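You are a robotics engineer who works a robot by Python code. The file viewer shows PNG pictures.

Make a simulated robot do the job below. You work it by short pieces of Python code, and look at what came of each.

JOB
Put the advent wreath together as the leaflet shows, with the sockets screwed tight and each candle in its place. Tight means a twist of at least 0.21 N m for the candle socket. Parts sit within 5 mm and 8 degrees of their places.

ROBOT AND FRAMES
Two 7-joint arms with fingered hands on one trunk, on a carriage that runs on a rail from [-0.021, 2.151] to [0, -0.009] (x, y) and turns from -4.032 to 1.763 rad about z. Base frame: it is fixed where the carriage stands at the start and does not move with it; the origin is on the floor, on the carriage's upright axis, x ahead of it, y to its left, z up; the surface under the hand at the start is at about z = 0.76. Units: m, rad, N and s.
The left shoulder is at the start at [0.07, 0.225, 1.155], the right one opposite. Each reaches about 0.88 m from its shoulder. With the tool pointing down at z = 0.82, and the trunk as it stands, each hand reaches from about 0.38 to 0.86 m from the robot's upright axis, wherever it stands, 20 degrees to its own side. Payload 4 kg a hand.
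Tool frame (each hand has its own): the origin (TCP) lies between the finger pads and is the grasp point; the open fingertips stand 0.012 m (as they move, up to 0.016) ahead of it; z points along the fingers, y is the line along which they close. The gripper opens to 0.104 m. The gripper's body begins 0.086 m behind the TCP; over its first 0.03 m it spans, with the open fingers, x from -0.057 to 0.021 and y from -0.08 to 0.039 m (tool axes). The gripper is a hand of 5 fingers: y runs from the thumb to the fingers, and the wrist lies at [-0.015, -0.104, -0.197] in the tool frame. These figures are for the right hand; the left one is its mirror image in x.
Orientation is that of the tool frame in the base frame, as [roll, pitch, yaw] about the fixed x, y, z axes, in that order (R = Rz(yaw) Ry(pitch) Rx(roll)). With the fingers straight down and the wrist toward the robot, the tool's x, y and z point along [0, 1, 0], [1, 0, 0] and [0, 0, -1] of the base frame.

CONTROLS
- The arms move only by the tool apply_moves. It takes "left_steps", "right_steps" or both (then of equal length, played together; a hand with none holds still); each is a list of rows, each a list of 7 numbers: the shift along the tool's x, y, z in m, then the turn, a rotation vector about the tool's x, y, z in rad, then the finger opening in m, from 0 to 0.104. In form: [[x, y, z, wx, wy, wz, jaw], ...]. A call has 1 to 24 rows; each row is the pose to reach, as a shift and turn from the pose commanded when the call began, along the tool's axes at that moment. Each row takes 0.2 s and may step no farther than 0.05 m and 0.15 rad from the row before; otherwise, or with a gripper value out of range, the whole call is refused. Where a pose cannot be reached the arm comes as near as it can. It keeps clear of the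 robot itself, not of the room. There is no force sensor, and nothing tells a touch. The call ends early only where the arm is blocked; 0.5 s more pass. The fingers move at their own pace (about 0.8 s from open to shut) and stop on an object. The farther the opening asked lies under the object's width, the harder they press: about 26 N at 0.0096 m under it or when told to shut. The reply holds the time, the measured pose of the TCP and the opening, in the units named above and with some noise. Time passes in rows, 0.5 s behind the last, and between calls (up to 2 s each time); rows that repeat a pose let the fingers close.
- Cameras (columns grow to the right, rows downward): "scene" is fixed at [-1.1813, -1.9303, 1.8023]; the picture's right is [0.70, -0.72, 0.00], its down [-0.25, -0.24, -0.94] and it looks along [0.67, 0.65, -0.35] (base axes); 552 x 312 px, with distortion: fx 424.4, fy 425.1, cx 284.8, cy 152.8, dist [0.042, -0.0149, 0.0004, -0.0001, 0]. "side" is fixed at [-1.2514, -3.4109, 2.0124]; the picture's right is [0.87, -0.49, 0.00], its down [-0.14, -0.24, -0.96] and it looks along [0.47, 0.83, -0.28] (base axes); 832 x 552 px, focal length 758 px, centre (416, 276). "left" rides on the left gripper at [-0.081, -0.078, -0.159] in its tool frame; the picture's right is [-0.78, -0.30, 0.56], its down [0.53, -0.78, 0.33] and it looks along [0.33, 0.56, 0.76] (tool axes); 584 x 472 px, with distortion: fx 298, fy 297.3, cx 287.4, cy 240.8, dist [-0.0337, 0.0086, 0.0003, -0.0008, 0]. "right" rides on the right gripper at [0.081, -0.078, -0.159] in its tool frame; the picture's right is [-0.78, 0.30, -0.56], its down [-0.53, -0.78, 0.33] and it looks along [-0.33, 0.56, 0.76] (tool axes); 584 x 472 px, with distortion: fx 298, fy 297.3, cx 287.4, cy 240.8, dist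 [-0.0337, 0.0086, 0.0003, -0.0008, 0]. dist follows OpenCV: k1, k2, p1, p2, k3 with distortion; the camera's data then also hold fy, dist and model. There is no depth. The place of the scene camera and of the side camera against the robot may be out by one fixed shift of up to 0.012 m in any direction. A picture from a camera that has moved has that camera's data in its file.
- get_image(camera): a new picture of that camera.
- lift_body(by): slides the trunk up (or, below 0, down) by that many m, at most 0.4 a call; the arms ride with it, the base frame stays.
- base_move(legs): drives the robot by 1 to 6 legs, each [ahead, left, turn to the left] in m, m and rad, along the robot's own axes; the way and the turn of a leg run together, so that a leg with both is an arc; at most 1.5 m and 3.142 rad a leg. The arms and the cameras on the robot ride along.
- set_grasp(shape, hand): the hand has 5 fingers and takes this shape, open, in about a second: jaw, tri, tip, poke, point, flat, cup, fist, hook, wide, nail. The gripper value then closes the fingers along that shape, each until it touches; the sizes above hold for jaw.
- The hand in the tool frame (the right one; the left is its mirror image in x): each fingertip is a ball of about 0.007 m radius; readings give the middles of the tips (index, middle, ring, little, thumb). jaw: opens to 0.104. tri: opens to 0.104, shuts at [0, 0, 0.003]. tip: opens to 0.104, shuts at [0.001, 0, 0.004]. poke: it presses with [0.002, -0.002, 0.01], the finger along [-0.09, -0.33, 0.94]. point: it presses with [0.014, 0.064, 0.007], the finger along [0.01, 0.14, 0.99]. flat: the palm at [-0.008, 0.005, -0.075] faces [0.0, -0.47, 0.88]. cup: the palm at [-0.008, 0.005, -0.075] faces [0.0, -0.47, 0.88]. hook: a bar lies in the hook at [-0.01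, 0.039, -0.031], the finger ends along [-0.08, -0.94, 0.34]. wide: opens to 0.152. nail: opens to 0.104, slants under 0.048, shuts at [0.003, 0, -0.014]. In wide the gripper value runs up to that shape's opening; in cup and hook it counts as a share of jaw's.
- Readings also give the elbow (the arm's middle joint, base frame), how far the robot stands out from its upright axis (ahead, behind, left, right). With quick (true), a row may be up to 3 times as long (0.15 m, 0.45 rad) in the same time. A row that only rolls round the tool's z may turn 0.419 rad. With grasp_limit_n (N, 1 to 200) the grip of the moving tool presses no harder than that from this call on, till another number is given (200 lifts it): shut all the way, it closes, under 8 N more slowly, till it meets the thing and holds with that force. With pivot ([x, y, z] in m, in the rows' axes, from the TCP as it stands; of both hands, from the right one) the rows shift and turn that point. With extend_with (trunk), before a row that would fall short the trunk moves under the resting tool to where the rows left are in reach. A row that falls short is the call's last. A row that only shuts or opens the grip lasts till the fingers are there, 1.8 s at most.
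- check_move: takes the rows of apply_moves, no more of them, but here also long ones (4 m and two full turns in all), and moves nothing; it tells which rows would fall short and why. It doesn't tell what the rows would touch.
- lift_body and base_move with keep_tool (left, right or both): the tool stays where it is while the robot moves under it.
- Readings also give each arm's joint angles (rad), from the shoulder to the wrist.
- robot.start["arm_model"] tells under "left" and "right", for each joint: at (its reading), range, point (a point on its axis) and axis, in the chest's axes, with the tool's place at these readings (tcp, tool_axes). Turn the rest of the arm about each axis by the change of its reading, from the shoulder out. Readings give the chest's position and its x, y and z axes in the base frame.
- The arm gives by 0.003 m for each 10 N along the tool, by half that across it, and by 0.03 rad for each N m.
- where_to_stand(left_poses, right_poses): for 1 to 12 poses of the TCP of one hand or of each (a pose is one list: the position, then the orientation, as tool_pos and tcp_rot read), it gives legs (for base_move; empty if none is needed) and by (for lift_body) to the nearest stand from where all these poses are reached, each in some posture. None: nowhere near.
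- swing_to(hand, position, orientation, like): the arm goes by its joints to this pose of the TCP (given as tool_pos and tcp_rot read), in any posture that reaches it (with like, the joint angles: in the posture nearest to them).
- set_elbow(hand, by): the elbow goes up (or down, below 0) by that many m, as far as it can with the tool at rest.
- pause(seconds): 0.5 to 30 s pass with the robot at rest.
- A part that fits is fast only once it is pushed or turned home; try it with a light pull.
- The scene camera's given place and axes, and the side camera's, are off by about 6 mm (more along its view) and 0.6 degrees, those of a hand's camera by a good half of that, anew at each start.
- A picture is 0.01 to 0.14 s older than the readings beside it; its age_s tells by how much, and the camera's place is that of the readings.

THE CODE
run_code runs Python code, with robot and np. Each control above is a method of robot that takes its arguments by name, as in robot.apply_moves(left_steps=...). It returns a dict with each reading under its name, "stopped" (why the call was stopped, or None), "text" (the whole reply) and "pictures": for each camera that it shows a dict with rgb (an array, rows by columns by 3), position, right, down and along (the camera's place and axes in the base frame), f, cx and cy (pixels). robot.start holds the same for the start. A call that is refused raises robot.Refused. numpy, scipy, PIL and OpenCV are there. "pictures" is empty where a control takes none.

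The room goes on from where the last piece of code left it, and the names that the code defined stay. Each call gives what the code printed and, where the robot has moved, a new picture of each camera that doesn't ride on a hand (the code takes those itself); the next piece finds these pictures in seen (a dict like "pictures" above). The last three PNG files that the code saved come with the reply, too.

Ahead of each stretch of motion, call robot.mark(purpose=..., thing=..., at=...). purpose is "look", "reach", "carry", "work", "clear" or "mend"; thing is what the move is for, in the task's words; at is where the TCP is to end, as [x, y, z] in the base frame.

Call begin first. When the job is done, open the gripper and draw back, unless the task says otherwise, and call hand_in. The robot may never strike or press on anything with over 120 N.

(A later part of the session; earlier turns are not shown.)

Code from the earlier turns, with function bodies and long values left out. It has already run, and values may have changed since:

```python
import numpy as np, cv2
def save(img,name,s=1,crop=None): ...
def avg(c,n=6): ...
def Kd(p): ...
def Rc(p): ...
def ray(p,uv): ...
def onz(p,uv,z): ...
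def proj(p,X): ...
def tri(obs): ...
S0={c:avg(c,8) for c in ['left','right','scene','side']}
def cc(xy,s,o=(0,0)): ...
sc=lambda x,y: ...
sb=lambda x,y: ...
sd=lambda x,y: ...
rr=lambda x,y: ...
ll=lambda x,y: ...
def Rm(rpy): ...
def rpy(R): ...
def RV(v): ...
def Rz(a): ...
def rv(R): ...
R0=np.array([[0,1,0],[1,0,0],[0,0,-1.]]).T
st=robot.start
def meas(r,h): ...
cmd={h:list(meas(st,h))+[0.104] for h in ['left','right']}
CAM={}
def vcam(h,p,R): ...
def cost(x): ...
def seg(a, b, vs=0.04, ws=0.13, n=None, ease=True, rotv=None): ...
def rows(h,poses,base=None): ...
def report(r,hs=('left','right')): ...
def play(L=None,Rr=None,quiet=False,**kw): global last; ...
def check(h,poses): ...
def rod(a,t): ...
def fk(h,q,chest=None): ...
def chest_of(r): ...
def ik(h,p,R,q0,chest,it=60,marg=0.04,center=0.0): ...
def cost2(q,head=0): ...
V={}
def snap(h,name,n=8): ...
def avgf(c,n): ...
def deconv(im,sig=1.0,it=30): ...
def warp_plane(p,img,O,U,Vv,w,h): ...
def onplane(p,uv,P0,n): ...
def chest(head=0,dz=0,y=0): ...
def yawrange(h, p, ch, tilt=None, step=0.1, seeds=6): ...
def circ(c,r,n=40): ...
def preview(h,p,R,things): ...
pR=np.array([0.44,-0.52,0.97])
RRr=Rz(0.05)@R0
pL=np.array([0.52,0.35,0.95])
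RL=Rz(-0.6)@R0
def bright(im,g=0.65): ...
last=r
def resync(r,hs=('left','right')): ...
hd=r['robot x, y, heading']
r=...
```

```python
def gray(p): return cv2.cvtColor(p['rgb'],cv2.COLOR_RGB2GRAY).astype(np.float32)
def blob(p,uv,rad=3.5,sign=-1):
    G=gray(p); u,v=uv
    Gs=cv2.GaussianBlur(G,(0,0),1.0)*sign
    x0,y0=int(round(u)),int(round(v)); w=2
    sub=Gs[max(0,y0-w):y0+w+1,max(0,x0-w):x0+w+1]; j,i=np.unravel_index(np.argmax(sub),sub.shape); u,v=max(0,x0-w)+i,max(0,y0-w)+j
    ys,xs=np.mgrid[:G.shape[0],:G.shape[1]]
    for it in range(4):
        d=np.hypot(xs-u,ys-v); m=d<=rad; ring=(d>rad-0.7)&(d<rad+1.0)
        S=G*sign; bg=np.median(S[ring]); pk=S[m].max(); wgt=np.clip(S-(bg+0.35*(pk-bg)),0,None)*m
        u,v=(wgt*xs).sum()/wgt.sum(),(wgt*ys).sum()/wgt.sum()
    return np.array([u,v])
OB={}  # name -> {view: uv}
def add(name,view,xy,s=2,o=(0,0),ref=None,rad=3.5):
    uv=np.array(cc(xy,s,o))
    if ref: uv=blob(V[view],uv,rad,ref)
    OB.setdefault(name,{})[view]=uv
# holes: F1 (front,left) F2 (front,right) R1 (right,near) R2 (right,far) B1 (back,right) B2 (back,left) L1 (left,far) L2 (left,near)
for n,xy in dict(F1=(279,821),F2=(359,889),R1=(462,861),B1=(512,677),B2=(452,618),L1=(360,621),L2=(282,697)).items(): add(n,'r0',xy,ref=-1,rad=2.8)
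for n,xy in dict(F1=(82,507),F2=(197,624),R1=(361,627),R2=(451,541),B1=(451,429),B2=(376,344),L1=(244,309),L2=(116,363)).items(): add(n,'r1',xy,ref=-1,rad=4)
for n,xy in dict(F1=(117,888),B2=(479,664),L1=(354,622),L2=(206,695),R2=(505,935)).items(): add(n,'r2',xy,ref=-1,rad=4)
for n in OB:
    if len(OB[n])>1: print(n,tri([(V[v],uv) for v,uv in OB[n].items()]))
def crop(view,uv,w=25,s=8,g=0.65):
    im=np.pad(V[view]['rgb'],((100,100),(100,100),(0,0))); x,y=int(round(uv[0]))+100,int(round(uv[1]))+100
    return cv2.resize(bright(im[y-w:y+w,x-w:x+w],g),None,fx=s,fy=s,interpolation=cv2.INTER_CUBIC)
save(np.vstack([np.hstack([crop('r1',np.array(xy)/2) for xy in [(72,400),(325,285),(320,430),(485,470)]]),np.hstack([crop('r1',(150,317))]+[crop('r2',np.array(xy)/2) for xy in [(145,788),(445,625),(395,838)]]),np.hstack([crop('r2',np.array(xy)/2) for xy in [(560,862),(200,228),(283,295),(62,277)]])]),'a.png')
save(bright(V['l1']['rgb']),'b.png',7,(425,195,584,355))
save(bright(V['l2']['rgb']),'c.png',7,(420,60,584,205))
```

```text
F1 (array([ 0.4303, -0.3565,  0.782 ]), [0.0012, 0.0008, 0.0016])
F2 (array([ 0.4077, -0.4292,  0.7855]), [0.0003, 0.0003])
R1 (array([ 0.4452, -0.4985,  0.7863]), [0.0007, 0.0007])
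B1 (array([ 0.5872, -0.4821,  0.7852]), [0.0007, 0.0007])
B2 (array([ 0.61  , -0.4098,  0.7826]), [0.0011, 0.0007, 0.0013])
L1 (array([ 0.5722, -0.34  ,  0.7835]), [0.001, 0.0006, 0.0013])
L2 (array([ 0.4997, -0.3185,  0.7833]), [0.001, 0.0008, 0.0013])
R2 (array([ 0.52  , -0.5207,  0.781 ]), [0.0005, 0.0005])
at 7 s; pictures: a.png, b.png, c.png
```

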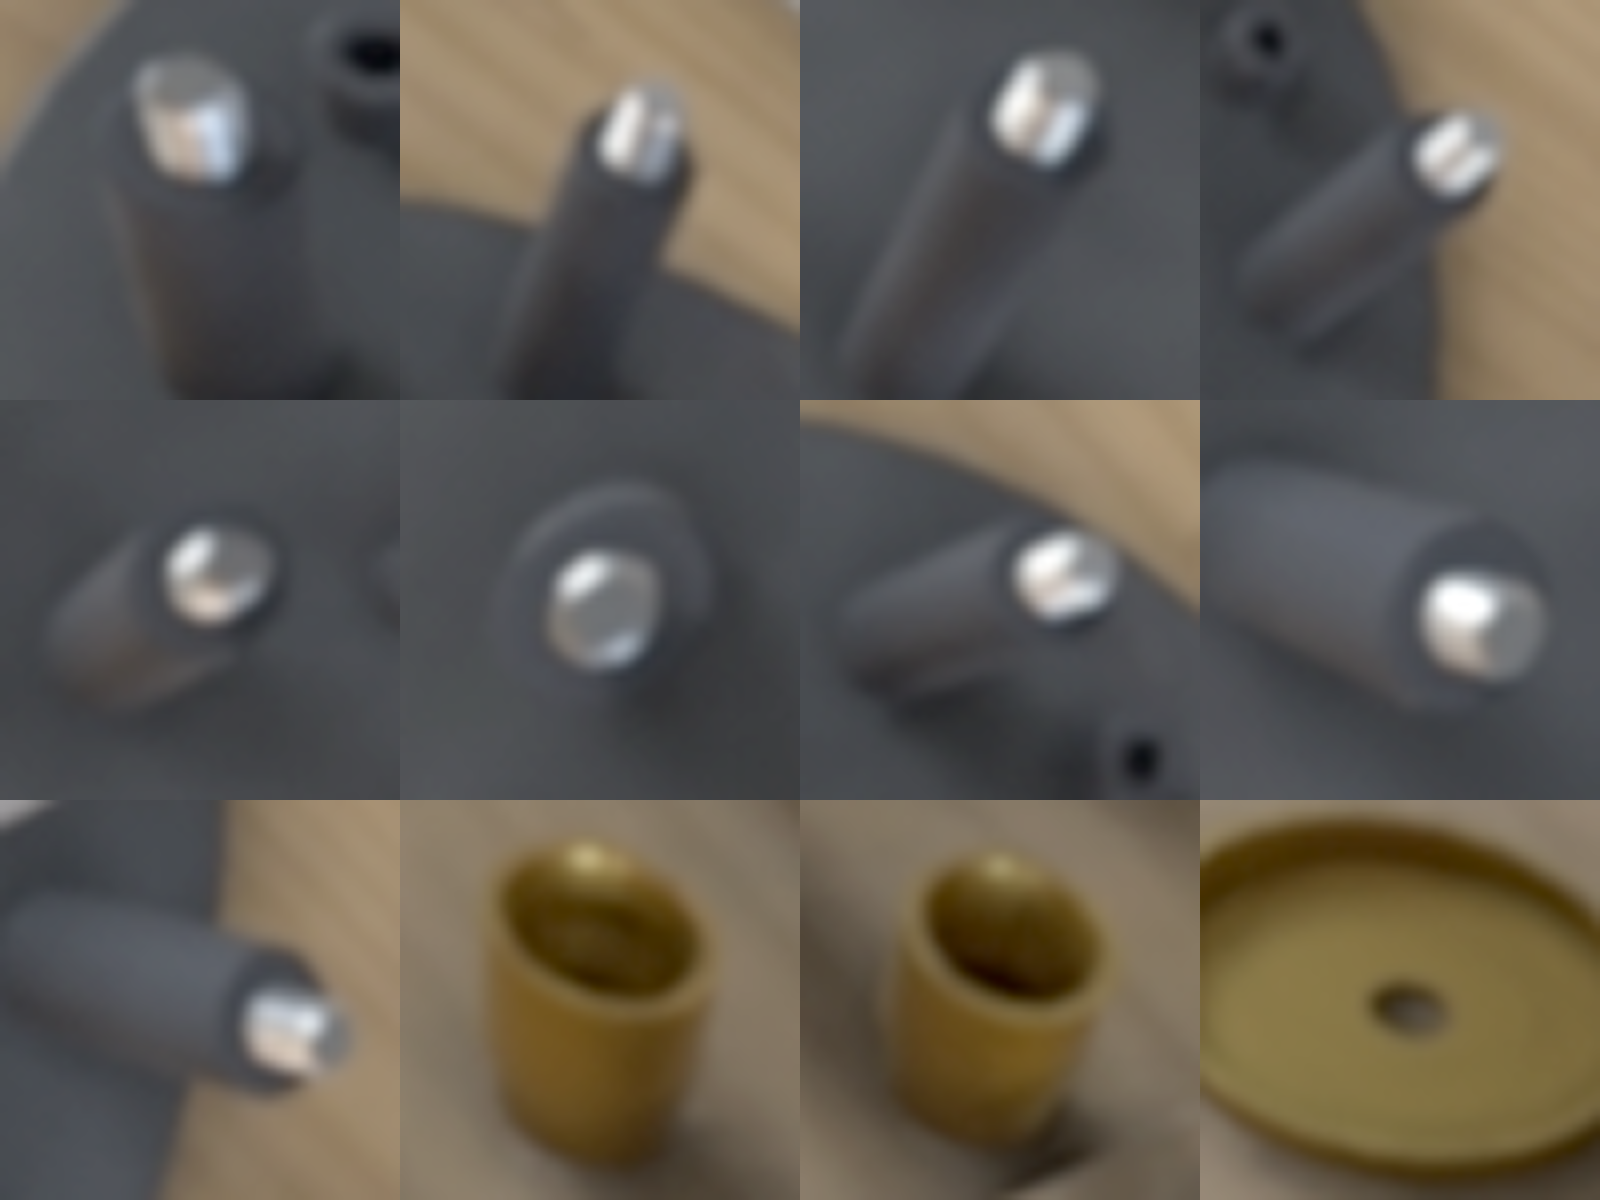

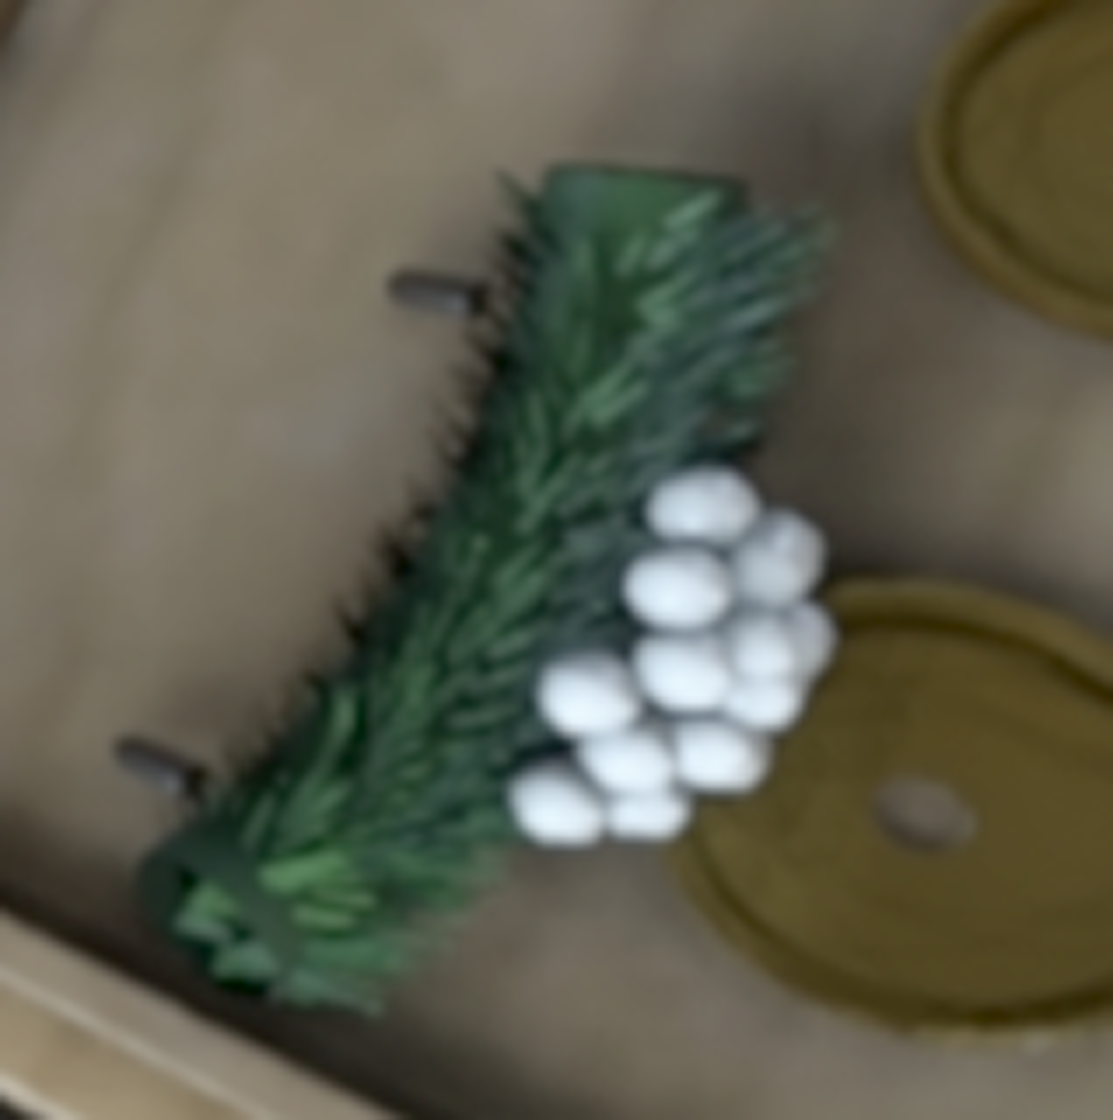

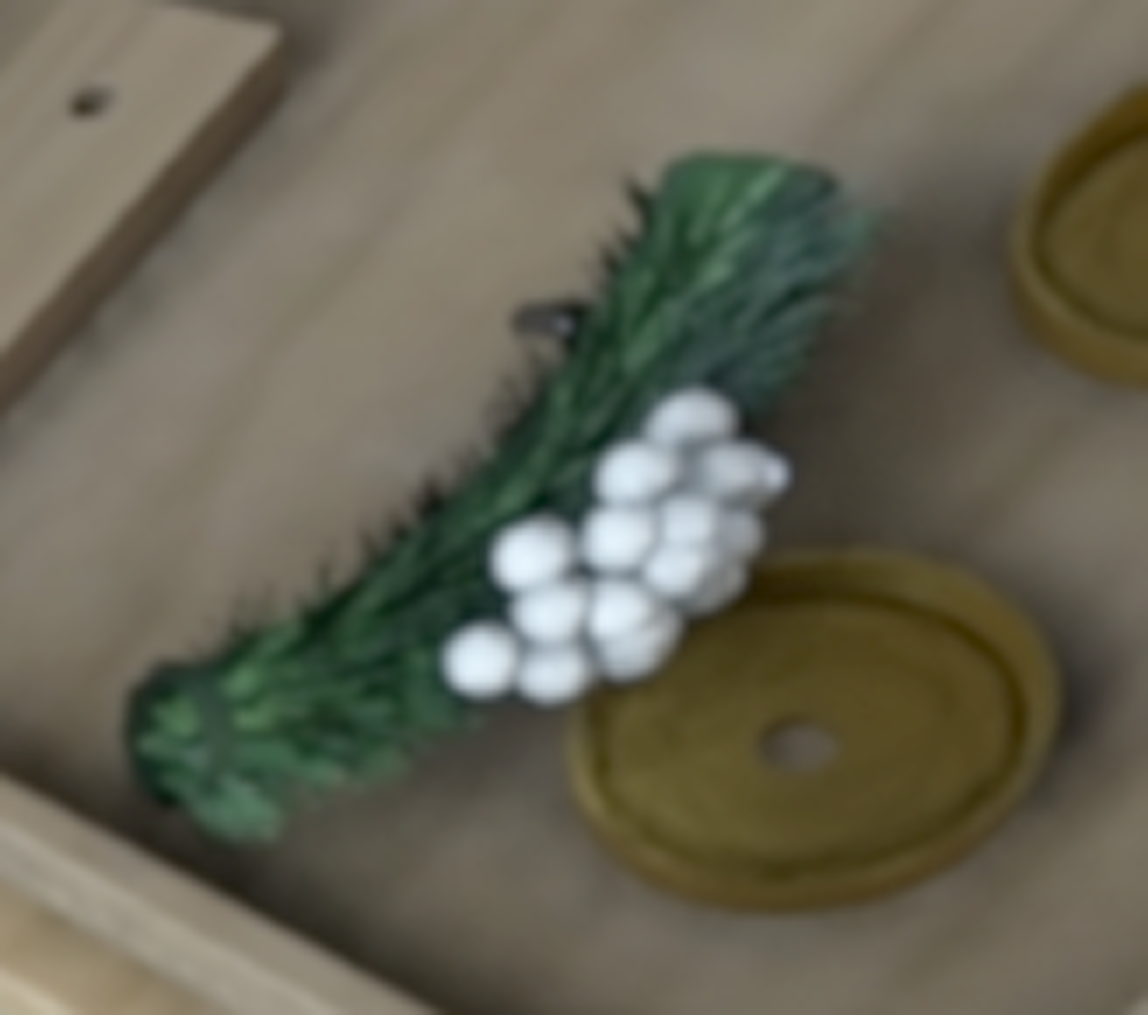

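```python
robot.mark(purpose='reach',thing='cone sprig',at=[0.555,0.107,0.82])
r=robot.set_grasp(shape='tri',hand='right'); last=r
print(r['right_fingertips'],r['right_finger_gap']); report(r,['right'])
X=[np.array([0.52,-0.10,0.96]),Rz(0.55)@R0,0.07]
path=seg(cmd['right'],X); c=check('right',path)
if 'every row' in c['text']:
    r=play(Rr=path); print(r['right_fingertips'],r['right_elbow'])
    save(bright(snap('right','r3',12)['rgb']),'a.png',2)
```

```text
[[0.0084, 0.0582, 0.0033], [-0.0091, 0.0592, 0.004], [-0.0263, -0.0066, -0.0492], [-0.0368, -0.0095, -0.0562], [0.0008, -0.0603, 0.0019]] 0.102
right pos [ 0.575  -0.3663  0.9704] err mm [1.  0.4 0.4] rot err [-0.001  0.001 -0.003] gap 0.102 q [-0.382, 1.183, 0.737, 1.918, 1.297, -1.34, 0.035]
every row is in reach
right fingertips at the last pose, as now bent (base frame): [[0.566, -0.062, 0.956], [0.575, -0.076, 0.955], [0.527, -0.126, 1.009], [0.531, -0.136, 1.015], [0.469, -0.131, 0.957]]
right pos [ 0.5191 -0.0987  0.9575] err mm [-0.9  1.3 -2.5] rot err [-0.003  0.006 -0.003] gap 0.0699 q [-0.63, 2.073, 0.483, 2.302, 1.129, -0.745, 1.094]
[[0.0095, 0.0426, 0.0047], [-0.0085, 0.0425, 0.004], [-0.0256, -0.0081, -0.0565], [-0.0364, -0.0076, -0.0628], [-0.0002, -0.042, 0.0031]] [0.3338, -0.4412, 1.2792]
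at 10 s; pictures: scene, side, a.png
```

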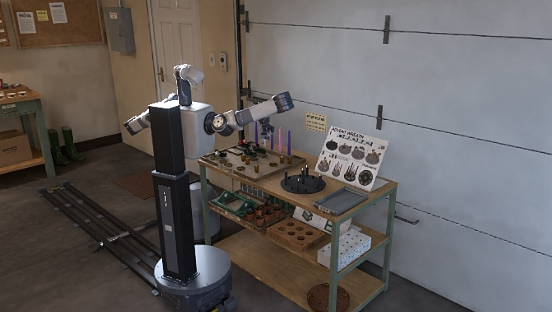

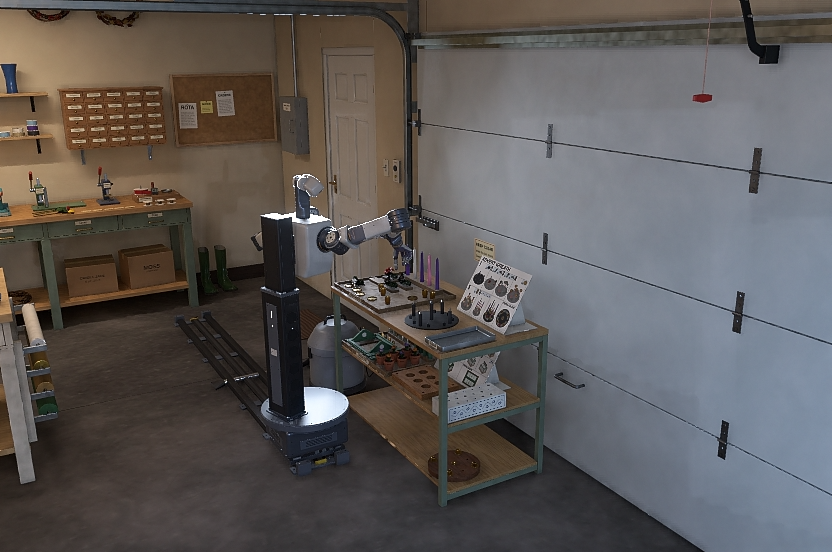

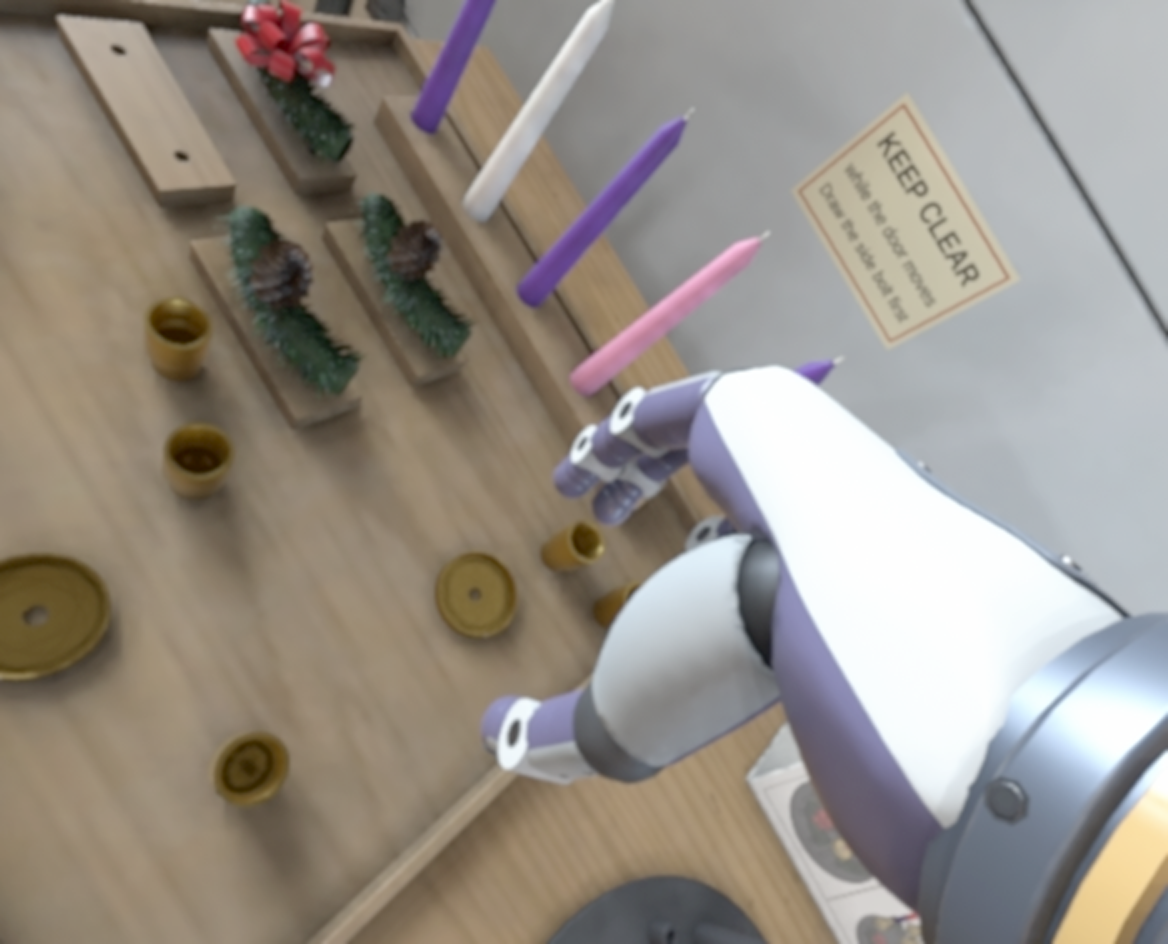

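```python
for v,xy in dict(l0=(712,809),l1=(800,402),l2=(866,149),r3=(181,156)).items(): add('h1',v,xy,ref=-1,rad=4.5)
for v,xy in dict(l0=(628,845),l1=(741,518),l2=(784,243),r3=(119,49)).items(): add('h2',v,xy,ref=-1,rad=4.5)
for v,xy in dict(l0=(1152,569),r0=(51,445),r2=(64,277),r3=(475,594)).items(): add('P5',v,xy)
for v,xy in dict(l1=(1114,623),l2=(1069,333)).items(): add('P1',v,xy)
for v,xy in dict(l0=(935,212),r0=(204,91),r3=(843,357)).items(): add('w1',v,xy)
for v,xy in dict(l0=(791,314),r3=(769,232)).items(): add('w2',v,xy)
for v,xy in dict(l0=(667,403),r3=(692,110)).items(): add('w3',v,xy)
for v,xy in dict(l0=(560,480),l1=(448,64)).items(): add('w4',v,xy)
for v,xy in dict(leaf=(394,116),r0=(640,229),r2=(875,200)).items(): add('TL',v,xy)
for v,xy in dict(r1=(353,216),r0=(423,492),r2=(489,495),r3=(747,780)).items(): add('BL',v,xy)
for v,xy in dict(r1=(1016,287),leaf=(549,689)).items(): add('TR',v,xy)
for v,xy in dict(r2=(821,897),leaf=(146,800)).items(): add('BR',v,xy)
for v,xy in dict(l0=(576,213),l1=(373,128),r3=(792,191)).items(): add('sBL',v,xy)
for v,xy in dict(l0=(495,119),l1=(261,22),r3=(907,95)).items(): add('sTL',v,xy)
for v,xy in dict(l0=(739,72),r0=(440,60),r2=(644,58),r3=(889,347),leaf=(384,57)).items(): add('sBR',v,xy)
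DC={'left':np.zeros(6),'right':np.zeros(6)}   # mount corrections in camera axes
def cor(p,dc=None,dv=None):
    d=(dc or DC)[p['hand']].copy()
    if dv is not None: d=d+dv
    R=Rc(p); q=dict(p); q['position']=np.array(p['position'])+R.T@d[:3]; q['right'],q['down'],q['along']=RV(d[3:]).T@R; return q
def C(v): return cor(V[v])
WT={}
def fproj(pos,R,K,d,X):
    Xc=(X-pos)@R.T; x=Xc[:,0]/Xc[:,2];y=Xc[:,1]/Xc[:,2];r2=x*x+y*y;f=1+d[0]*r2+d[1]*r2*r2
    return np.c_[K[0,0]*(x*f+2*d[2]*x*y+d[3]*(r2+2*x*x))+K[0,2],K[1,1]*(y*f+d[2]*(r2+2*y*y)+2*d[3]*x*y)+K[1,2]]
from scipy.sparse import lil_matrix
def BA(pv=(0.00005,0.0001),verbose=True,extra=None):
    global PT
    names=[n for n in OB if len(OB[n])>1]; views=sorted({v for n in names for v in OB[n]})
    X0=np.array([tri([(C(v),uv) for v,uv in OB[n].items()])[0] for n in names])
    idx={v:[i for i,n in enumerate(names) if v in OB[n]] for v in views}
    U={v:np.array([OB[names[i]][v] for i in idx[v]]) for v in views}
    Wt={v:np.array([1/WT.get(names[i],0.5) for i in idx[v]]) for v in views}
    RR={v:Rc(V[v]) for v in views};KK={v:Kd(V[v]) for v in views};nv=len(views);o=12+6*nv
    def f(x,raw=False):
        X=x[o:].reshape(-1,3);out=[]
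        for k,v in enumerate(views):
            d=(x[:6] if V[v]['hand']=='left' else x[6:12])+x[12+6*k:18+6*k]
            e=fproj(V[v]['position']+RR[v].T@d[:3],RV(d[3:]).T@RR[v],*KK[v],X[idx[v]])-U[v]
            out.append(e if raw else (e*Wt[v][:,None]).ravel())
        if raw: return out
        out.append(x[:12]/np.tile([.003]*3+[.005]*3,2)); out.append(x[12:o]/np.tile([pv[0]]*3+[pv[1]]*3,nv))
        return np.concatenate(out)
    x=np.r_[DC['left'],DC['right'],np.zeros(6*nv),X0.ravel()]
    m=len(f(x));Sp=lil_matrix((m,len(x)));r0=0
    for k,v in enumerate(views):
        for i in idx[v]:
            Sp[r0:r0+2,(0 if V[v]['hand']=='left' else 6):(6 if V[v]['hand']=='left' else 12)]=1;Sp[r0:r0+2,12+6*k:18+6*k]=1;Sp[r0:r0+2,o+3*i:o+3*i+3]=1;r0+=2
    for j in range(o): Sp[r0+j,j]=1
    from scipy.optimize._numdiff import approx_derivative,group_columns
    import scipy.sparse as sp, scipy.sparse.linalg as spl
    Sp=Sp.tocsr();grp=group_columns(Sp)
    for it in range(8):
        e=f(x);J=approx_derivative(f,x,method='2-point',abs_step=1e-7,sparsity=(Sp,grp));w=1/(1+(e/2.5)**2);w[r0:]=1
        H=(J.T@sp.diags(w)@J).tocsc(); x=x-spl.spsolve(H,J.T@(w*e))
    cov=spl.splu(H).solve(np.eye(len(x))[:,:12])[:12]
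    DC['left']=x[:6].copy();DC['right']=x[6:12].copy();PT={n:x[o+3*i:o+3*i+3] for i,n in enumerate(names)}
    if verbose:
        print('DC',DC['left']*1000,DC['right']*1000);print('sd',np.round(np.sqrt(np.diag(cov))*1000,2))
        for k,(v,e) in enumerate(zip(views,f(x,True))): print(v,len(e),'med',round(float(np.median(np.linalg.norm(e,axis=1))),2),'dv',np.round(x[12+6*k:18+6*k]*1000,2),[(names[idx[v][j]],np.round(e[j],1).tolist()) for j in range(len(e)) if np.linalg.norm(e[j])>1.2][:5])
for n in ['F1','F2','R1','R2','B1','B2','L1','L2','h1','h2']: WT[n]=0.25
BA()
for n in PT: print(n,PT[n])
```

```text
DC [-1.838   6.9377  1.917   1.6532 -1.3214  1.0266] [ 0.0063  1.8124 -2.6989  3.6275  3.0134  7.9645]
sd [1.23 0.87 1.28 1.2  1.94 0.8  0.98 0.75 1.29 1.2  1.24 0.68]
l0 10 med 0.17 dv [0.   0.   0.   0.   0.01 0.01] []
l1 6 med 0.18 dv [ 0.    0.   -0.   -0.01  0.01 -0.01] []
l2 3 med 0.23 dv [-0.01 -0.    0.    0.   -0.01 -0.  ] []
leaf 4 med 0.47 dv [ 0.   -0.01  0.    0.02  0.01  0.  ] []
r0 12 med 0.45 dv [-0.02 -0.02  0.    0.03 -0.03  0.03] []
r1 10 med 0.21 dv [ 0.01 -0.    0.02  0.    0.03  0.01] [('TR', [0.2, 1.3])]
r2 10 med 0.46 dv [-0.01  0.05 -0.02 -0.08 -0.03 -0.02] []
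r3 10 med 0.62 dv [ 0.01 -0.01 -0.    0.03  0.03 -0.02] [('P5', [1.7, -0.6]), ('w1', [0.9, -1.2]), ('BL', [2.5, -0.6])]
F1 [ 0.4305 -0.3551  0.7822]
F2 [ 0.4075 -0.4282  0.7843]
R1 [ 0.4449 -0.4982  0.7849]
B1 [ 0.5872 -0.4821  0.7862]
B2 [ 0.6098 -0.4096  0.7844]
L1 [ 0.5723 -0.3395  0.7854]
L2 [ 0.4998 -0.3176  0.785 ]
R2 [ 0.5185 -0.5199  0.7832]
h1 [0.5582 0.2196 0.7861]
h2 [0.5574 0.2957 0.7866]
P5 [ 0.5842 -0.0982  0.7763]
P1 [0.392  0.2701 0.7712]
w1 [ 0.7429 -0.086   0.9766]
w2 [ 0.7437 -0.0066  0.9757]
w3 [0.7428 0.0737 0.9752]
w4 [0.7408 0.1535 0.9758]
TL [ 0.8557 -0.3437  1.0266]
BL [ 0.7054 -0.3379  0.7681]
TR [ 0.8412 -0.762   1.0256]
BR [ 0.6948 -0.7585  0.7657]
sBL [1.0913 0.0792 0.8729]
sTL [1.0894 0.0795 1.    ]
sBR [ 1.0935 -0.1169  0.8743]
at 10 s; pictures: none, as the robot has not moved
```

```python
handmask={'right':np.zeros((472,584),np.uint8),'left':np.zeros((472,584),np.uint8)}
cv2.fillPoly(handmask['right'],[np.array([(270,215),(350,178),(398,176),(584,290),(584,472),(450,472),(380,360),(245,422),(222,400),(235,345),(285,335),(295,275),(270,255)],np.int32)],1)
cv2.fillPoly(handmask['left'],[np.array([(292,200),(205,160),(170,162),(0,268),(0,472),(100,472),(180,345),(330,412),(352,390),(335,345),(285,310),(270,255),(292,235)],np.int32)],1)
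def rect(v,O,U,W_,w,h):
    p=C(v); xs,ys=np.meshgrid(np.arange(w),np.arange(h)); X=(O+xs[...,None]*U+ys[...,None]*W_).reshape(-1,3)
    Xc=(X-p['position'])@Rc(p).T
    uv=fproj(p['position'],Rc(p),*Kd(p),X).reshape(h,w,2).astype(np.float32)
    G=np.log(gray(p)+8); im=cv2.remap(G,uv[...,0],uv[...,1],cv2.INTER_CUBIC)
    ok=cv2.remap(1-handmask[p['hand']],uv[...,0],uv[...,1],cv2.INTER_NEAREST)*((Xc[:,2]>0.05)&(np.abs(Xc[:,:2]).max(1)<1.3*Xc[:,2])).reshape(h,w)
    return cv2.GaussianBlur(im,(0,0),1.2)-cv2.GaussianBlur(im,(0,0),5),ok.astype(np.uint8)
def planematch(tag,views,O,U,W_,w,h,half=14,srch=6,thr=0.88,maxn=40,wt=0.3):
    for n in [n for n in OB if n.startswith(tag)]: del OB[n]
    I={v:rect(v,O,U,W_,w,h) for v in views}; k=2*(half+srch)+5
    OK={v:cv2.erode(I[v][1],np.ones((k,k),np.uint8),borderValue=0) for v in views}; taken=np.ones((h,w),np.uint8);cnt=0
    for ref in views:
        pts=cv2.goodFeaturesToTrack(I[ref][0],maxn,0.002,half*1.4,mask=OK[ref]*taken,blockSize=half)
        if pts is None: continue
        for x,y in pts[:,0].astype(int):
            T=I[ref][0][y-half:y+half+1,x-half:x+half+1]; obs={ref:(x,y)}
            for v in views:
                if v==ref or not OK[v][y,x]: continue
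                M=cv2.matchTemplate(I[v][0][y-half-srch:y+half+srch+1,x-half-srch:x+half+srch+1],T,cv2.TM_CCOEFF_NORMED)
                j,i=np.unravel_index(M.argmax(),M.shape)
                if M[j,i]<thr or min(i,j)<1 or max(i,j)>=2*srch: continue
                gx=(M[j,i+1]-M[j,i-1])/2;gy=(M[j+1,i]-M[j-1,i])/2
                Hh=-np.array([[M[j,i+1]-2*M[j,i]+M[j,i-1],(M[j+1,i+1]+M[j-1,i-1]-M[j+1,i-1]-M[j-1,i+1])/4],[0,M[j+1,i]-2*M[j,i]+M[j-1,i]]]);Hh[1,0]=Hh[0,1]
                ev=np.linalg.eigvalsh(Hh)
                if ev[0]<0.25*ev[1] or ev[0]<0.02: continue
                d=np.linalg.solve(Hh,[gx,gy]); obs[v]=(x+i-srch+d[0],y+j-srch+d[1])
            if len(obs)>1:
                n=f'{tag}{cnt}';cnt+=1;OB[n]={v:proj(C(v),O+a*U+b*W_)[0] for v,(a,b) in obs.items()};WT[n]=wt;cv2.circle(taken,(int(x),int(y)),half,0,-1)
    print(tag,cnt,{v:sum(v in OB[n] for n in OB if n.startswith(tag)) for v in views})
for n in ['TL','BL','TR','BR','w1','w2','w3','w4','sBL','sTL','sBR','P5','P1']: WT[n]=0.8
def allmatch():
    U=(PT['TR']-PT['TL'])/420;W_=(PT['BL']-PT['TL'])/300
    planematch('lf_',[v for v in V if V[v]['hand']=='right'],PT['TL'],U,W_,420,300)
    planematch('sg_',list(V),np.array([1.0915,0.10,1.02]),np.array([0,-.0015,0]),np.array([0,0,-.0015]),160,112,half=11,srch=4,thr=0.85)
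    planematch('tr_',list(V),np.array([0.35,0.33,0.7705]),np.array([0,-.001,0]),np.array([.001,0,0]),520,350,half=16,srch=4,thr=0.85,maxn=60)
allmatch();BA();allmatch();BA()
for n in PT:
    if '_' not in n: print(n,PT[n])
print([ (n,np.round(PT[n],4).tolist()) for n in PT if n.startswith('tr_')])
```

```text
lf_ 53 {'leaf': 52, 'r0': 8, 'r1': 49, 'r2': 2, 'r3': 0}
sg_ 18 {'leaf': 1, 'r0': 1, 'l0': 18, 'r1': 0, 'l1': 5, 'r2': 0, 'l2': 0, 'r3': 18}
tr_ 4 {'leaf': 0, 'r0': 2, 'l0': 2, 'r1': 0, 'l1': 0, 'r2': 2, 'l2': 0, 'r3': 3}
DC [-5.334   4.1673  1.0271  1.648   2.8651  0.5161] [ 3.6092  1.0884 -2.1584  5.3153  1.7031  9.1527]
sd [0.79 0.74 0.94 1.17 1.37 0.71 0.55 0.54 0.78 0.94 0.86 0.49]
l0 30 med 0.22 dv [ 0.04  0.    0.   -0.01  0.09  0.05] [('sTL', [1.2, -0.4])]
l1 11 med 0.38 dv [-0.04  0.01 -0.   -0.01 -0.08 -0.04] []
l2 3 med 0.27 dv [-0.   -0.01 -0.    0.02 -0.01 -0.01] []
leaf 57 med 0.09 dv [ 0.01 -0.05  0.    0.07  0.03  0.05] []
r0 23 med 0.29 dv [-0.03 -0.04 -0.    0.08 -0.06  0.04] [('F1', [-0.3, -1.3])]
r1 59 med 0.07 dv [ 0.01  0.05  0.04 -0.11  0.03  0.01] []
r2 14 med 0.37 dv [ 0.01  0.06 -0.03 -0.08 -0.   -0.04] [('tr_0', [-0.1, 2.4])]
r3 31 med 0.2 dv [-0.   -0.01 -0.01  0.04  0.01 -0.06] [('P5', [1.8, 0.1]), ('w1', [0.9, -0.9]), ('BL', [2.3, -0.7]), ('sBR', [1.1, -0.6]), ('sg_0', [1.1, -0.8])]
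lf_ 53 {'leaf': 52, 'r0': 10, 'r1': 48, 'r2': 3, 'r3': 0}
sg_ 17 {'leaf': 1, 'r0': 1, 'l0': 17, 'r1': 0, 'l1': 4, 'r2': 0, 'l2': 0, 'r3': 17}
tr_ 3 {'leaf': 0, 'r0': 2, 'l0': 1, 'r1': 0, 'l1': 0, 'r2': 1, 'l2': 0, 'r3': 2}
DC [-5.6672  4.3876  1.1861  2.0233  3.3427  0.765 ] [ 3.6336  1.0195 -2.1816  5.1448  1.6803  9.1428]
sd [0.79 0.78 0.93 1.2  1.4  0.73 0.55 0.53 0.76 0.94 0.87 0.49]
l0 28 med 0.26 dv [ 0.04  0.    0.   -0.    0.08  0.05] [('sTL', [1.3, -0.4])]
l1 10 med 0.36 dv [-0.03  0.01  0.   -0.01 -0.07 -0.04] []
l2 3 med 0.34 dv [-0.01 -0.01 -0.    0.02 -0.01 -0.01] []
leaf 57 med 0.09 dv [ 0.01 -0.05  0.    0.07  0.03  0.05] []
r0 25 med 0.29 dv [-0.03 -0.05 -0.    0.09 -0.06  0.03] [('F1', [-0.3, -1.3])]
r1 58 med 0.08 dv [ 0.01  0.05  0.04 -0.11  0.02  0.01] []
r2 14 med 0.35 dv [ 0.01  0.05 -0.03 -0.08  0.01 -0.03] []
r3 29 med 0.24 dv [-0.   -0.01 -0.01  0.04  0.01 -0.06] [('P5', [1.7, 0.0]), ('w1', [0.8, -0.9]), ('BL', [2.3, -0.7]), ('sBR', [1.1, -0.6]), ('sg_0', [1.0, -0.8])]
F1 [ 0.4332 -0.3564  0.7825]
F2 [ 0.4099 -0.4299  0.7852]
R1 [ 0.4475 -0.5001  0.7856]
B1 [ 0.59   -0.4839  0.7873]
B2 [ 0.6131 -0.4111  0.785 ]
L1 [ 0.5754 -0.3407  0.7863]
L2 [ 0.5026 -0.3188  0.7859]
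R2 [ 0.5216 -0.5219  0.783 ]
h1 [0.5602 0.2184 0.7894]
h2 [0.5594 0.2946 0.7897]
P5 [ 0.5864 -0.0992  0.7786]
P1 [0.3936 0.2691 0.7746]
w1 [ 0.7465 -0.087   0.9778]
w2 [ 0.7471 -0.0071  0.9773]
w3 [0.7461 0.0735 0.977 ]
w4 [0.7424 0.1529 0.9789]
TL [ 0.8555 -0.3446  1.0299]
BL [ 0.7094 -0.339   0.7676]
TR [ 0.843  -0.762   1.0279]
BR [ 0.6969 -0.7575  0.768 ]
sBL [1.0919 0.0782 0.8754]
sTL [1.0909 0.0786 1.002 ]
sBR [ 1.0936 -0.1176  0.8778]
[('tr_0', [0.5959, -0.0991, 0.774]), ('tr_1', [0.5897, -0.1603, 0.7782]), ('tr_2', [0.5805, 0.0215, 0.7726])]
at 10 s; pictures: none, as the robot has not moved
```

```python
print(V['r2']['position'],V['r3']['position'])
p=robot.get_image(camera='right')['pictures']['right']; print(p['position'],p['along'],V['r3']['along'],p['age_s'])
for n in [n for n in OB if n.startswith('tr_')]: del OB[n]
BA(pv=(0.0007,0.002))
for n in PT:
    if '_' not in n: print(n,PT[n])
def marks(view,names,w=12,s=12):
    out=[]
    for n in names:
        if view not in OB[n]: continue
        uv=OB[n][view]; im=crop(view,uv,w,s,0.5).copy(); c=(uv-np.round(uv)+w+.5)*s-.5
        cv2.drawMarker(im,(int(c[0]),int(c[1])),(255,0,0),cv2.MARKER_CROSS,10,1); cv2.putText(im,n+view,(2,14),0,.5,(255,255,0)); out.append(im)
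    return out
def sheet(ims,nc=6):
    ims=list(ims)
    while len(ims)%nc: ims.append(np.zeros_like(ims[0]))
    return np.vstack([np.hstack(ims[i:i+nc]) for i in range(0,len(ims),nc)])
HN=['F1','F2','R1','R2','B1','B2','L1','L2']
save(sheet(marks('r0',HN+['P5','BL'],10,10)+marks('r1',HN+['BL'],10,10)+marks('r2',HN+['P5','BL'],10,10)+marks('r3',['P5','BL','h1','h2','w1'],10,10),8),'a.png')
```

```text
[ 0.4741 -0.3164  1.1271] [ 0.4114 -0.0697  1.116 ]
[ 0.4114 -0.0697  1.116 ] [ 0.6452  0.0021 -0.764 ] [ 0.6452  0.0021 -0.764 ] 0.035
DC [-1.7514  3.9534  2.9195  0.2531 -0.4987  0.9303] [ 3.3983  0.7456 -1.6735  0.9434  1.8788  3.4068]
sd [1.6  1.53 1.83 2.46 2.98 2.39 1.5  1.41 1.73 2.49 2.14 1.96]
l0 27 med 0.04 dv [ 0.21  0.22  0.29 -0.02  1.05  0.7 ] []
l1 10 med 0.06 dv [-0.31  0.13 -0.17 -0.46 -1.04 -0.75] []
l2 3 med 0.08 dv [ 0.   -0.14  0.03  0.52 -0.09  0.2 ] []
leaf 57 med 0.02 dv [ 0.02 -0.32  0.06  1.28  0.26 -0.08] []
r0 23 med 0.06 dv [-0.23 -0.44  0.21  1.59 -0.62  1.58] []
r1 58 med 0.02 dv [ 0.22  0.45  0.48 -0.69  0.98 -0.39] []
r2 13 med 0.1 dv [-0.01  0.33 -0.53 -2.45 -0.8  -0.11] []
r3 27 med 0.04 dv [ 0.19  0.02 -0.3   0.43  0.48 -0.45] []
F1 [ 0.4312 -0.3587  0.782 ]
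F2 [ 0.409  -0.4322  0.7818]
R1 [ 0.4469 -0.5027  0.7823]
B1 [ 0.5904 -0.4862  0.7833]
B2 [ 0.6122 -0.4132  0.7824]
L1 [ 0.5744 -0.3426  0.783 ]
L2 [ 0.5012 -0.3207  0.7831]
R2 [ 0.5197 -0.5238  0.7842]
h1 [0.56   0.2176 0.7863]
h2 [0.5591 0.2937 0.7866]
P5 [ 0.5858 -0.0999  0.7754]
P1 [0.3936 0.2682 0.7721]
w1 [ 0.7445 -0.0873  0.9774]
w2 [ 0.7437 -0.0078  0.9778]
w3 [0.7431 0.0719 0.9768]
w4 [0.7426 0.1517 0.9758]
TL [ 0.8571 -0.3448  1.0271]
BL [ 0.709  -0.3408  0.7648]
TR [ 0.8471 -0.7649  1.0258]
BR [ 0.6961 -0.76    0.7697]
sBL [1.0917 0.0783 0.8731]
sTL [1.0894 0.0788 1.0001]
sBR [ 1.0949 -0.118   0.8736]
at 10 s; pictures: a.png
```

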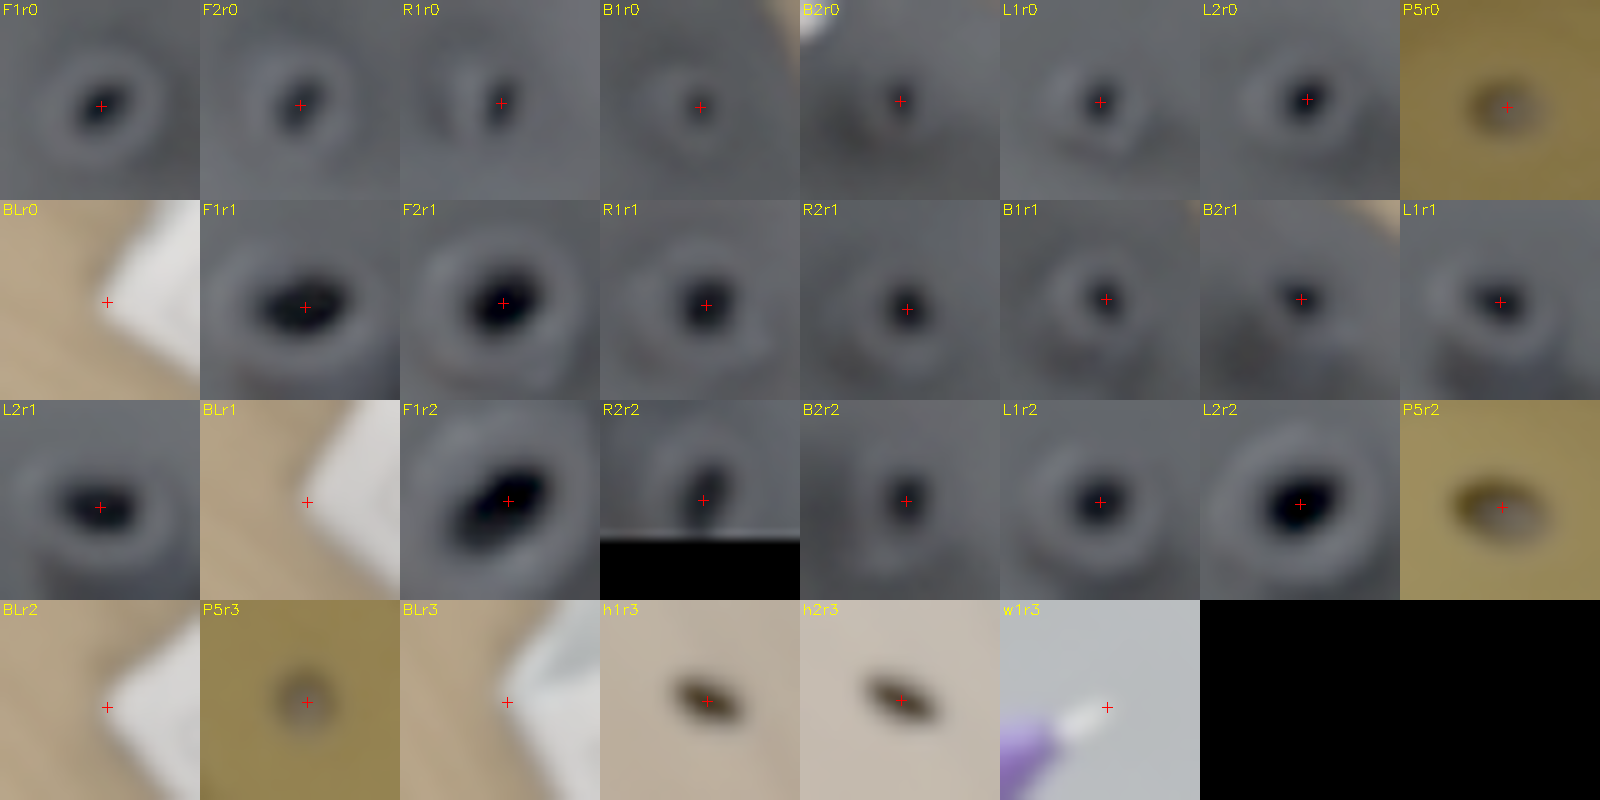

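```python
import inspect
DV={}
def BA(pv=(0.0005,0.0015),verbose=True):
    global PT
    names=[n for n in OB if len(OB[n])>1]; views=sorted({v for n in names for v in OB[n]})
    X0=np.array([tri([(C(v),uv) for v,uv in OB[n].items()])[0] for n in names])
    idx={v:[i for i,n in enumerate(names) if v in OB[n]] for v in views}
    U={v:np.array([OB[names[i]][v] for i in idx[v]]) for v in views}
    Wt={v:np.array([1/WT.get(names[i],0.5) for i in idx[v]]) for v in views}
    RR={v:Rc(V[v]) for v in views};KK={v:Kd(V[v]) for v in views};nv=len(views);o=12+6*nv
    hi=[names.index(n) for n in HN]; 
    def f(x,raw=False):
        X=x[o:].reshape(-1,3);out=[]
        for k,v in enumerate(views):
            d=(x[:6] if V[v]['hand']=='left' else x[6:12])+x[12+6*k:18+6*k]
            e=fproj(V[v]['position']+RR[v].T@d[:3],RV(d[3:]).T@RR[v],*KK[v],X[idx[v]])-U[v]
            out.append(e if raw else (e*Wt[v][:,None]).ravel())
        if raw: return out
        out.append(x[:12]/np.tile([.003]*3+[.004]*3,2)); out.append(x[12:o]/np.tile([pv[0]]*3+[pv[1]]*3,nv))
        out.append((X[hi,2]-X[hi,2].mean())/0.0002)
        return np.concatenate(out)
    x=np.r_[DC['left'],DC['right'],np.zeros(6*nv),X0.ravel()]
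    m=len(f(x));Sp=lil_matrix((m,len(x)));r0=0
    for k,v in enumerate(views):
        for i in idx[v]:
            Sp[r0:r0+2,(0 if V[v]['hand']=='left' else 6):(6 if V[v]['hand']=='left' else 12)]=1;Sp[r0:r0+2,12+6*k:18+6*k]=1;Sp[r0:r0+2,o+3*i:o+3*i+3]=1;r0+=2
    for j in range(o): Sp[r0+j,j]=1
    for i in hi: Sp[r0+o:,o+3*i+2]=1
    from scipy.optimize._numdiff import approx_derivative,group_columns
    import scipy.sparse as sp, scipy.sparse.linalg as spl
    Sp=Sp.tocsr();grp=group_columns(Sp)
    for it in range(8):
        e=f(x);J=approx_derivative(f,x,method='2-point',abs_step=1e-7,sparsity=(Sp,grp));w=1/(1+(e/2.5)**2);w[r0:]=1
        H=(J.T@sp.diags(w)@J).tocsc(); x=x-spl.spsolve(H,J.T@(w*e))
    cov=spl.splu(H).solve(np.eye(len(x))[:,:12])[:12]
    DC['left']=x[:6].copy();DC['right']=x[6:12].copy();PT={n:x[o+3*i:o+3*i+3] for i,n in enumerate(names)}
    for k,v in enumerate(views): DV[v]=x[12+6*k:18+6*k].copy()
    if verbose:
        print('DC',DC['left']*1000,DC['right']*1000);print('sd',np.round(np.sqrt(np.diag(cov))*1000,2))
        for k,(v,e) in enumerate(zip(views,f(x,True))): print(v,len(e),'med',round(float(np.median(np.linalg.norm(e,axis=1))),2),'dv',np.round(x[12+6*k:18+6*k]*1000,2),[(names[idx[v][j]],np.round(e[j],1).tolist()) for j in range(len(e)) if np.linalg.norm(e[j])>1.0][:5])
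def C(v): return cor(V[v],dv=DV.get(v))
del OB['R2']['r2']; add('R2','r2',(505,935)); WT['R2']=0.5
OB['F1']['r2']=OB['F1']['r2']+np.array([-0.8,0.7])
BA()
def T(**kw): return tri([(C(v),cc(xy,2)) for v,xy in kw.items()])
print('cone2',T(r3=(281,272),l1=(888,170),l0=(850,762)))
print('cone1',T(r3=(415,250),l1=(745,170),l0=(790,633)))
print('bow',T(r3=(285,42),l1=(635,392),l2=(720,115)))
print('stand2 corners',T(r3=(191,243),l1=(884,320)),T(r3=(298,422),l1=(968,146),l0=(970,738)))
print('stand empty',T(r3=(57,16),l1=(762,566),l2=(786,279),l0=(617,883)),T(r3=(158,194),l1=(854,376),l2=(921,128),l0=(752,828)),T(r3=(234,185),l1=(783,363),l2=(865,115),l0=(727,769)),T(l1=(694,538),l2=(739,259),l0=(598,824)))
print('sock A',T(r3=(178,322),l1=(997,206),l0=(912,842)))
print('sock B',T(r3=(198,449),l1=(1101,92),l0=(1054,843)))
print('sock D',T(r3=(587,541),r2=(200,209),r0=(133,358),l0=(1084,449)))
print('sock E',T(r2=(285,280),r0=(220,392)))
for n in HN+['h1','h2','P5','P1']: print(n,PT[n])
# fingertips projected
def show_tips(v):
    p=C(v);tp,tR=V[v]['tcp'];im=cv2.resize(bright(V[v]['rgb']),None,fx=4,fy=4,interpolation=cv2.INTER_CUBIC)
    for t in V[v]['tips']:
        X=tp+tR@t;uv=proj(p,X)[0];d=np.linalg.norm(X-p['position']);cv2.circle(im,(int(uv[0]*4+1.5),int(uv[1]*4+1.5)),int(4*298*.007/d),(255,0,0),1)
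    return im
save(show_tips('r3'),'a.png',1,(880,700,1600,1650))
save(bright(V['r3']['rgb']),'b.png',7,(20,0,250,230))
save(bright(V['l1']['rgb']),'c.png',7,(280,45,500,270))
```

```text
DC [-1.8249  4.2455  2.9175  0.4299 -0.5623  0.8102] [ 3.3299  0.6547 -1.9162  0.7886  2.0105  3.6315]
sd [1.42 1.36 1.67 2.02 2.44 1.88 1.32 1.2  1.58 1.88 1.66 1.54]
l0 27 med 0.05 dv [ 0.18  0.11  0.19 -0.02  1.    0.77] [('sBR', [-0.6, -0.9])]
l1 10 med 0.07 dv [-0.23  0.12 -0.12 -0.4  -1.04 -0.73] []
l2 3 med 0.1 dv [-0.   -0.12  0.    0.48 -0.04  0.07] []
leaf 57 med 0.02 dv [ 0.05 -0.31  0.04  1.19  0.16  0.13] []
r0 23 med 0.1 dv [-0.16 -0.42  0.07  1.51 -0.67  1.21] []
r1 58 med 0.02 dv [ 0.2   0.26  0.32 -1.15  0.92 -0.09] []
r2 13 med 0.08 dv [-0.11  0.49 -0.3  -1.93 -0.58 -0.16] []
r3 27 med 0.04 dv [ 0.11 -0.01 -0.19  0.49  0.45 -0.58] []
cone2 (array([0.5523, 0.1017, 0.8366]), [0.0008, 0.0008, 0.0009])
cone1 (array([0.6365, 0.1002, 0.8358]), [0.0011, 0.002, 0.0029])
bow (array([0.6338, 0.2555, 0.8345]), [0.0006, 0.0006, 0.0001])
stand2 corners (array([0.5376, 0.1584, 0.7873]), [0.0006, 0.0006]) (array([0.541 , 0.0395, 0.7838]), [0.0001, 0.0006, 0.0006])
stand empty (array([0.5369, 0.3135, 0.7867]), [0.0011, 0.0019, 0.0007, 0.0012]) (array([0.5384, 0.1943, 0.7851]), [0.0015, 0.0004, 0.0003, 0.0015]) (array([0.5804, 0.1954, 0.7857]), [0.0002, 0.0014, 0.0009, 0.0007]) (array([0.5804, 0.3155, 0.7848]), [0.0001, 0.0002, 0.0002])
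sock A (array([0.5033, 0.0987, 0.8097]), [0.0012, 0.0008, 0.0014])
sock B (array([0.4825, 0.0329, 0.8105]), [0.0011, 0.0002, 0.0012])
sock D (array([ 0.6558, -0.1083,  0.8123]), [0.0003, 0.0008, 0.0006, 0.0012])
sock E (array([ 0.6676, -0.1642,  0.8122]), [0.0004, 0.0004])
F1 [ 0.4309 -0.3585  0.7833]
F2 [ 0.4087 -0.4318  0.7833]
R1 [ 0.4466 -0.5023  0.7833]
R2 [ 0.5201 -0.5241  0.7833]
B1 [ 0.5903 -0.4861  0.7833]
B2 [ 0.6118 -0.413   0.7833]
L1 [ 0.5743 -0.3425  0.7833]
L2 [ 0.5011 -0.3205  0.7834]
h1 [0.56   0.2178 0.7863]
h2 [0.5591 0.2939 0.7865]
P5 [ 0.5858 -0.0998  0.7753]
P1 [0.3936 0.2683 0.7719]
at 10 s; pictures: a.png, b.png, c.png
```

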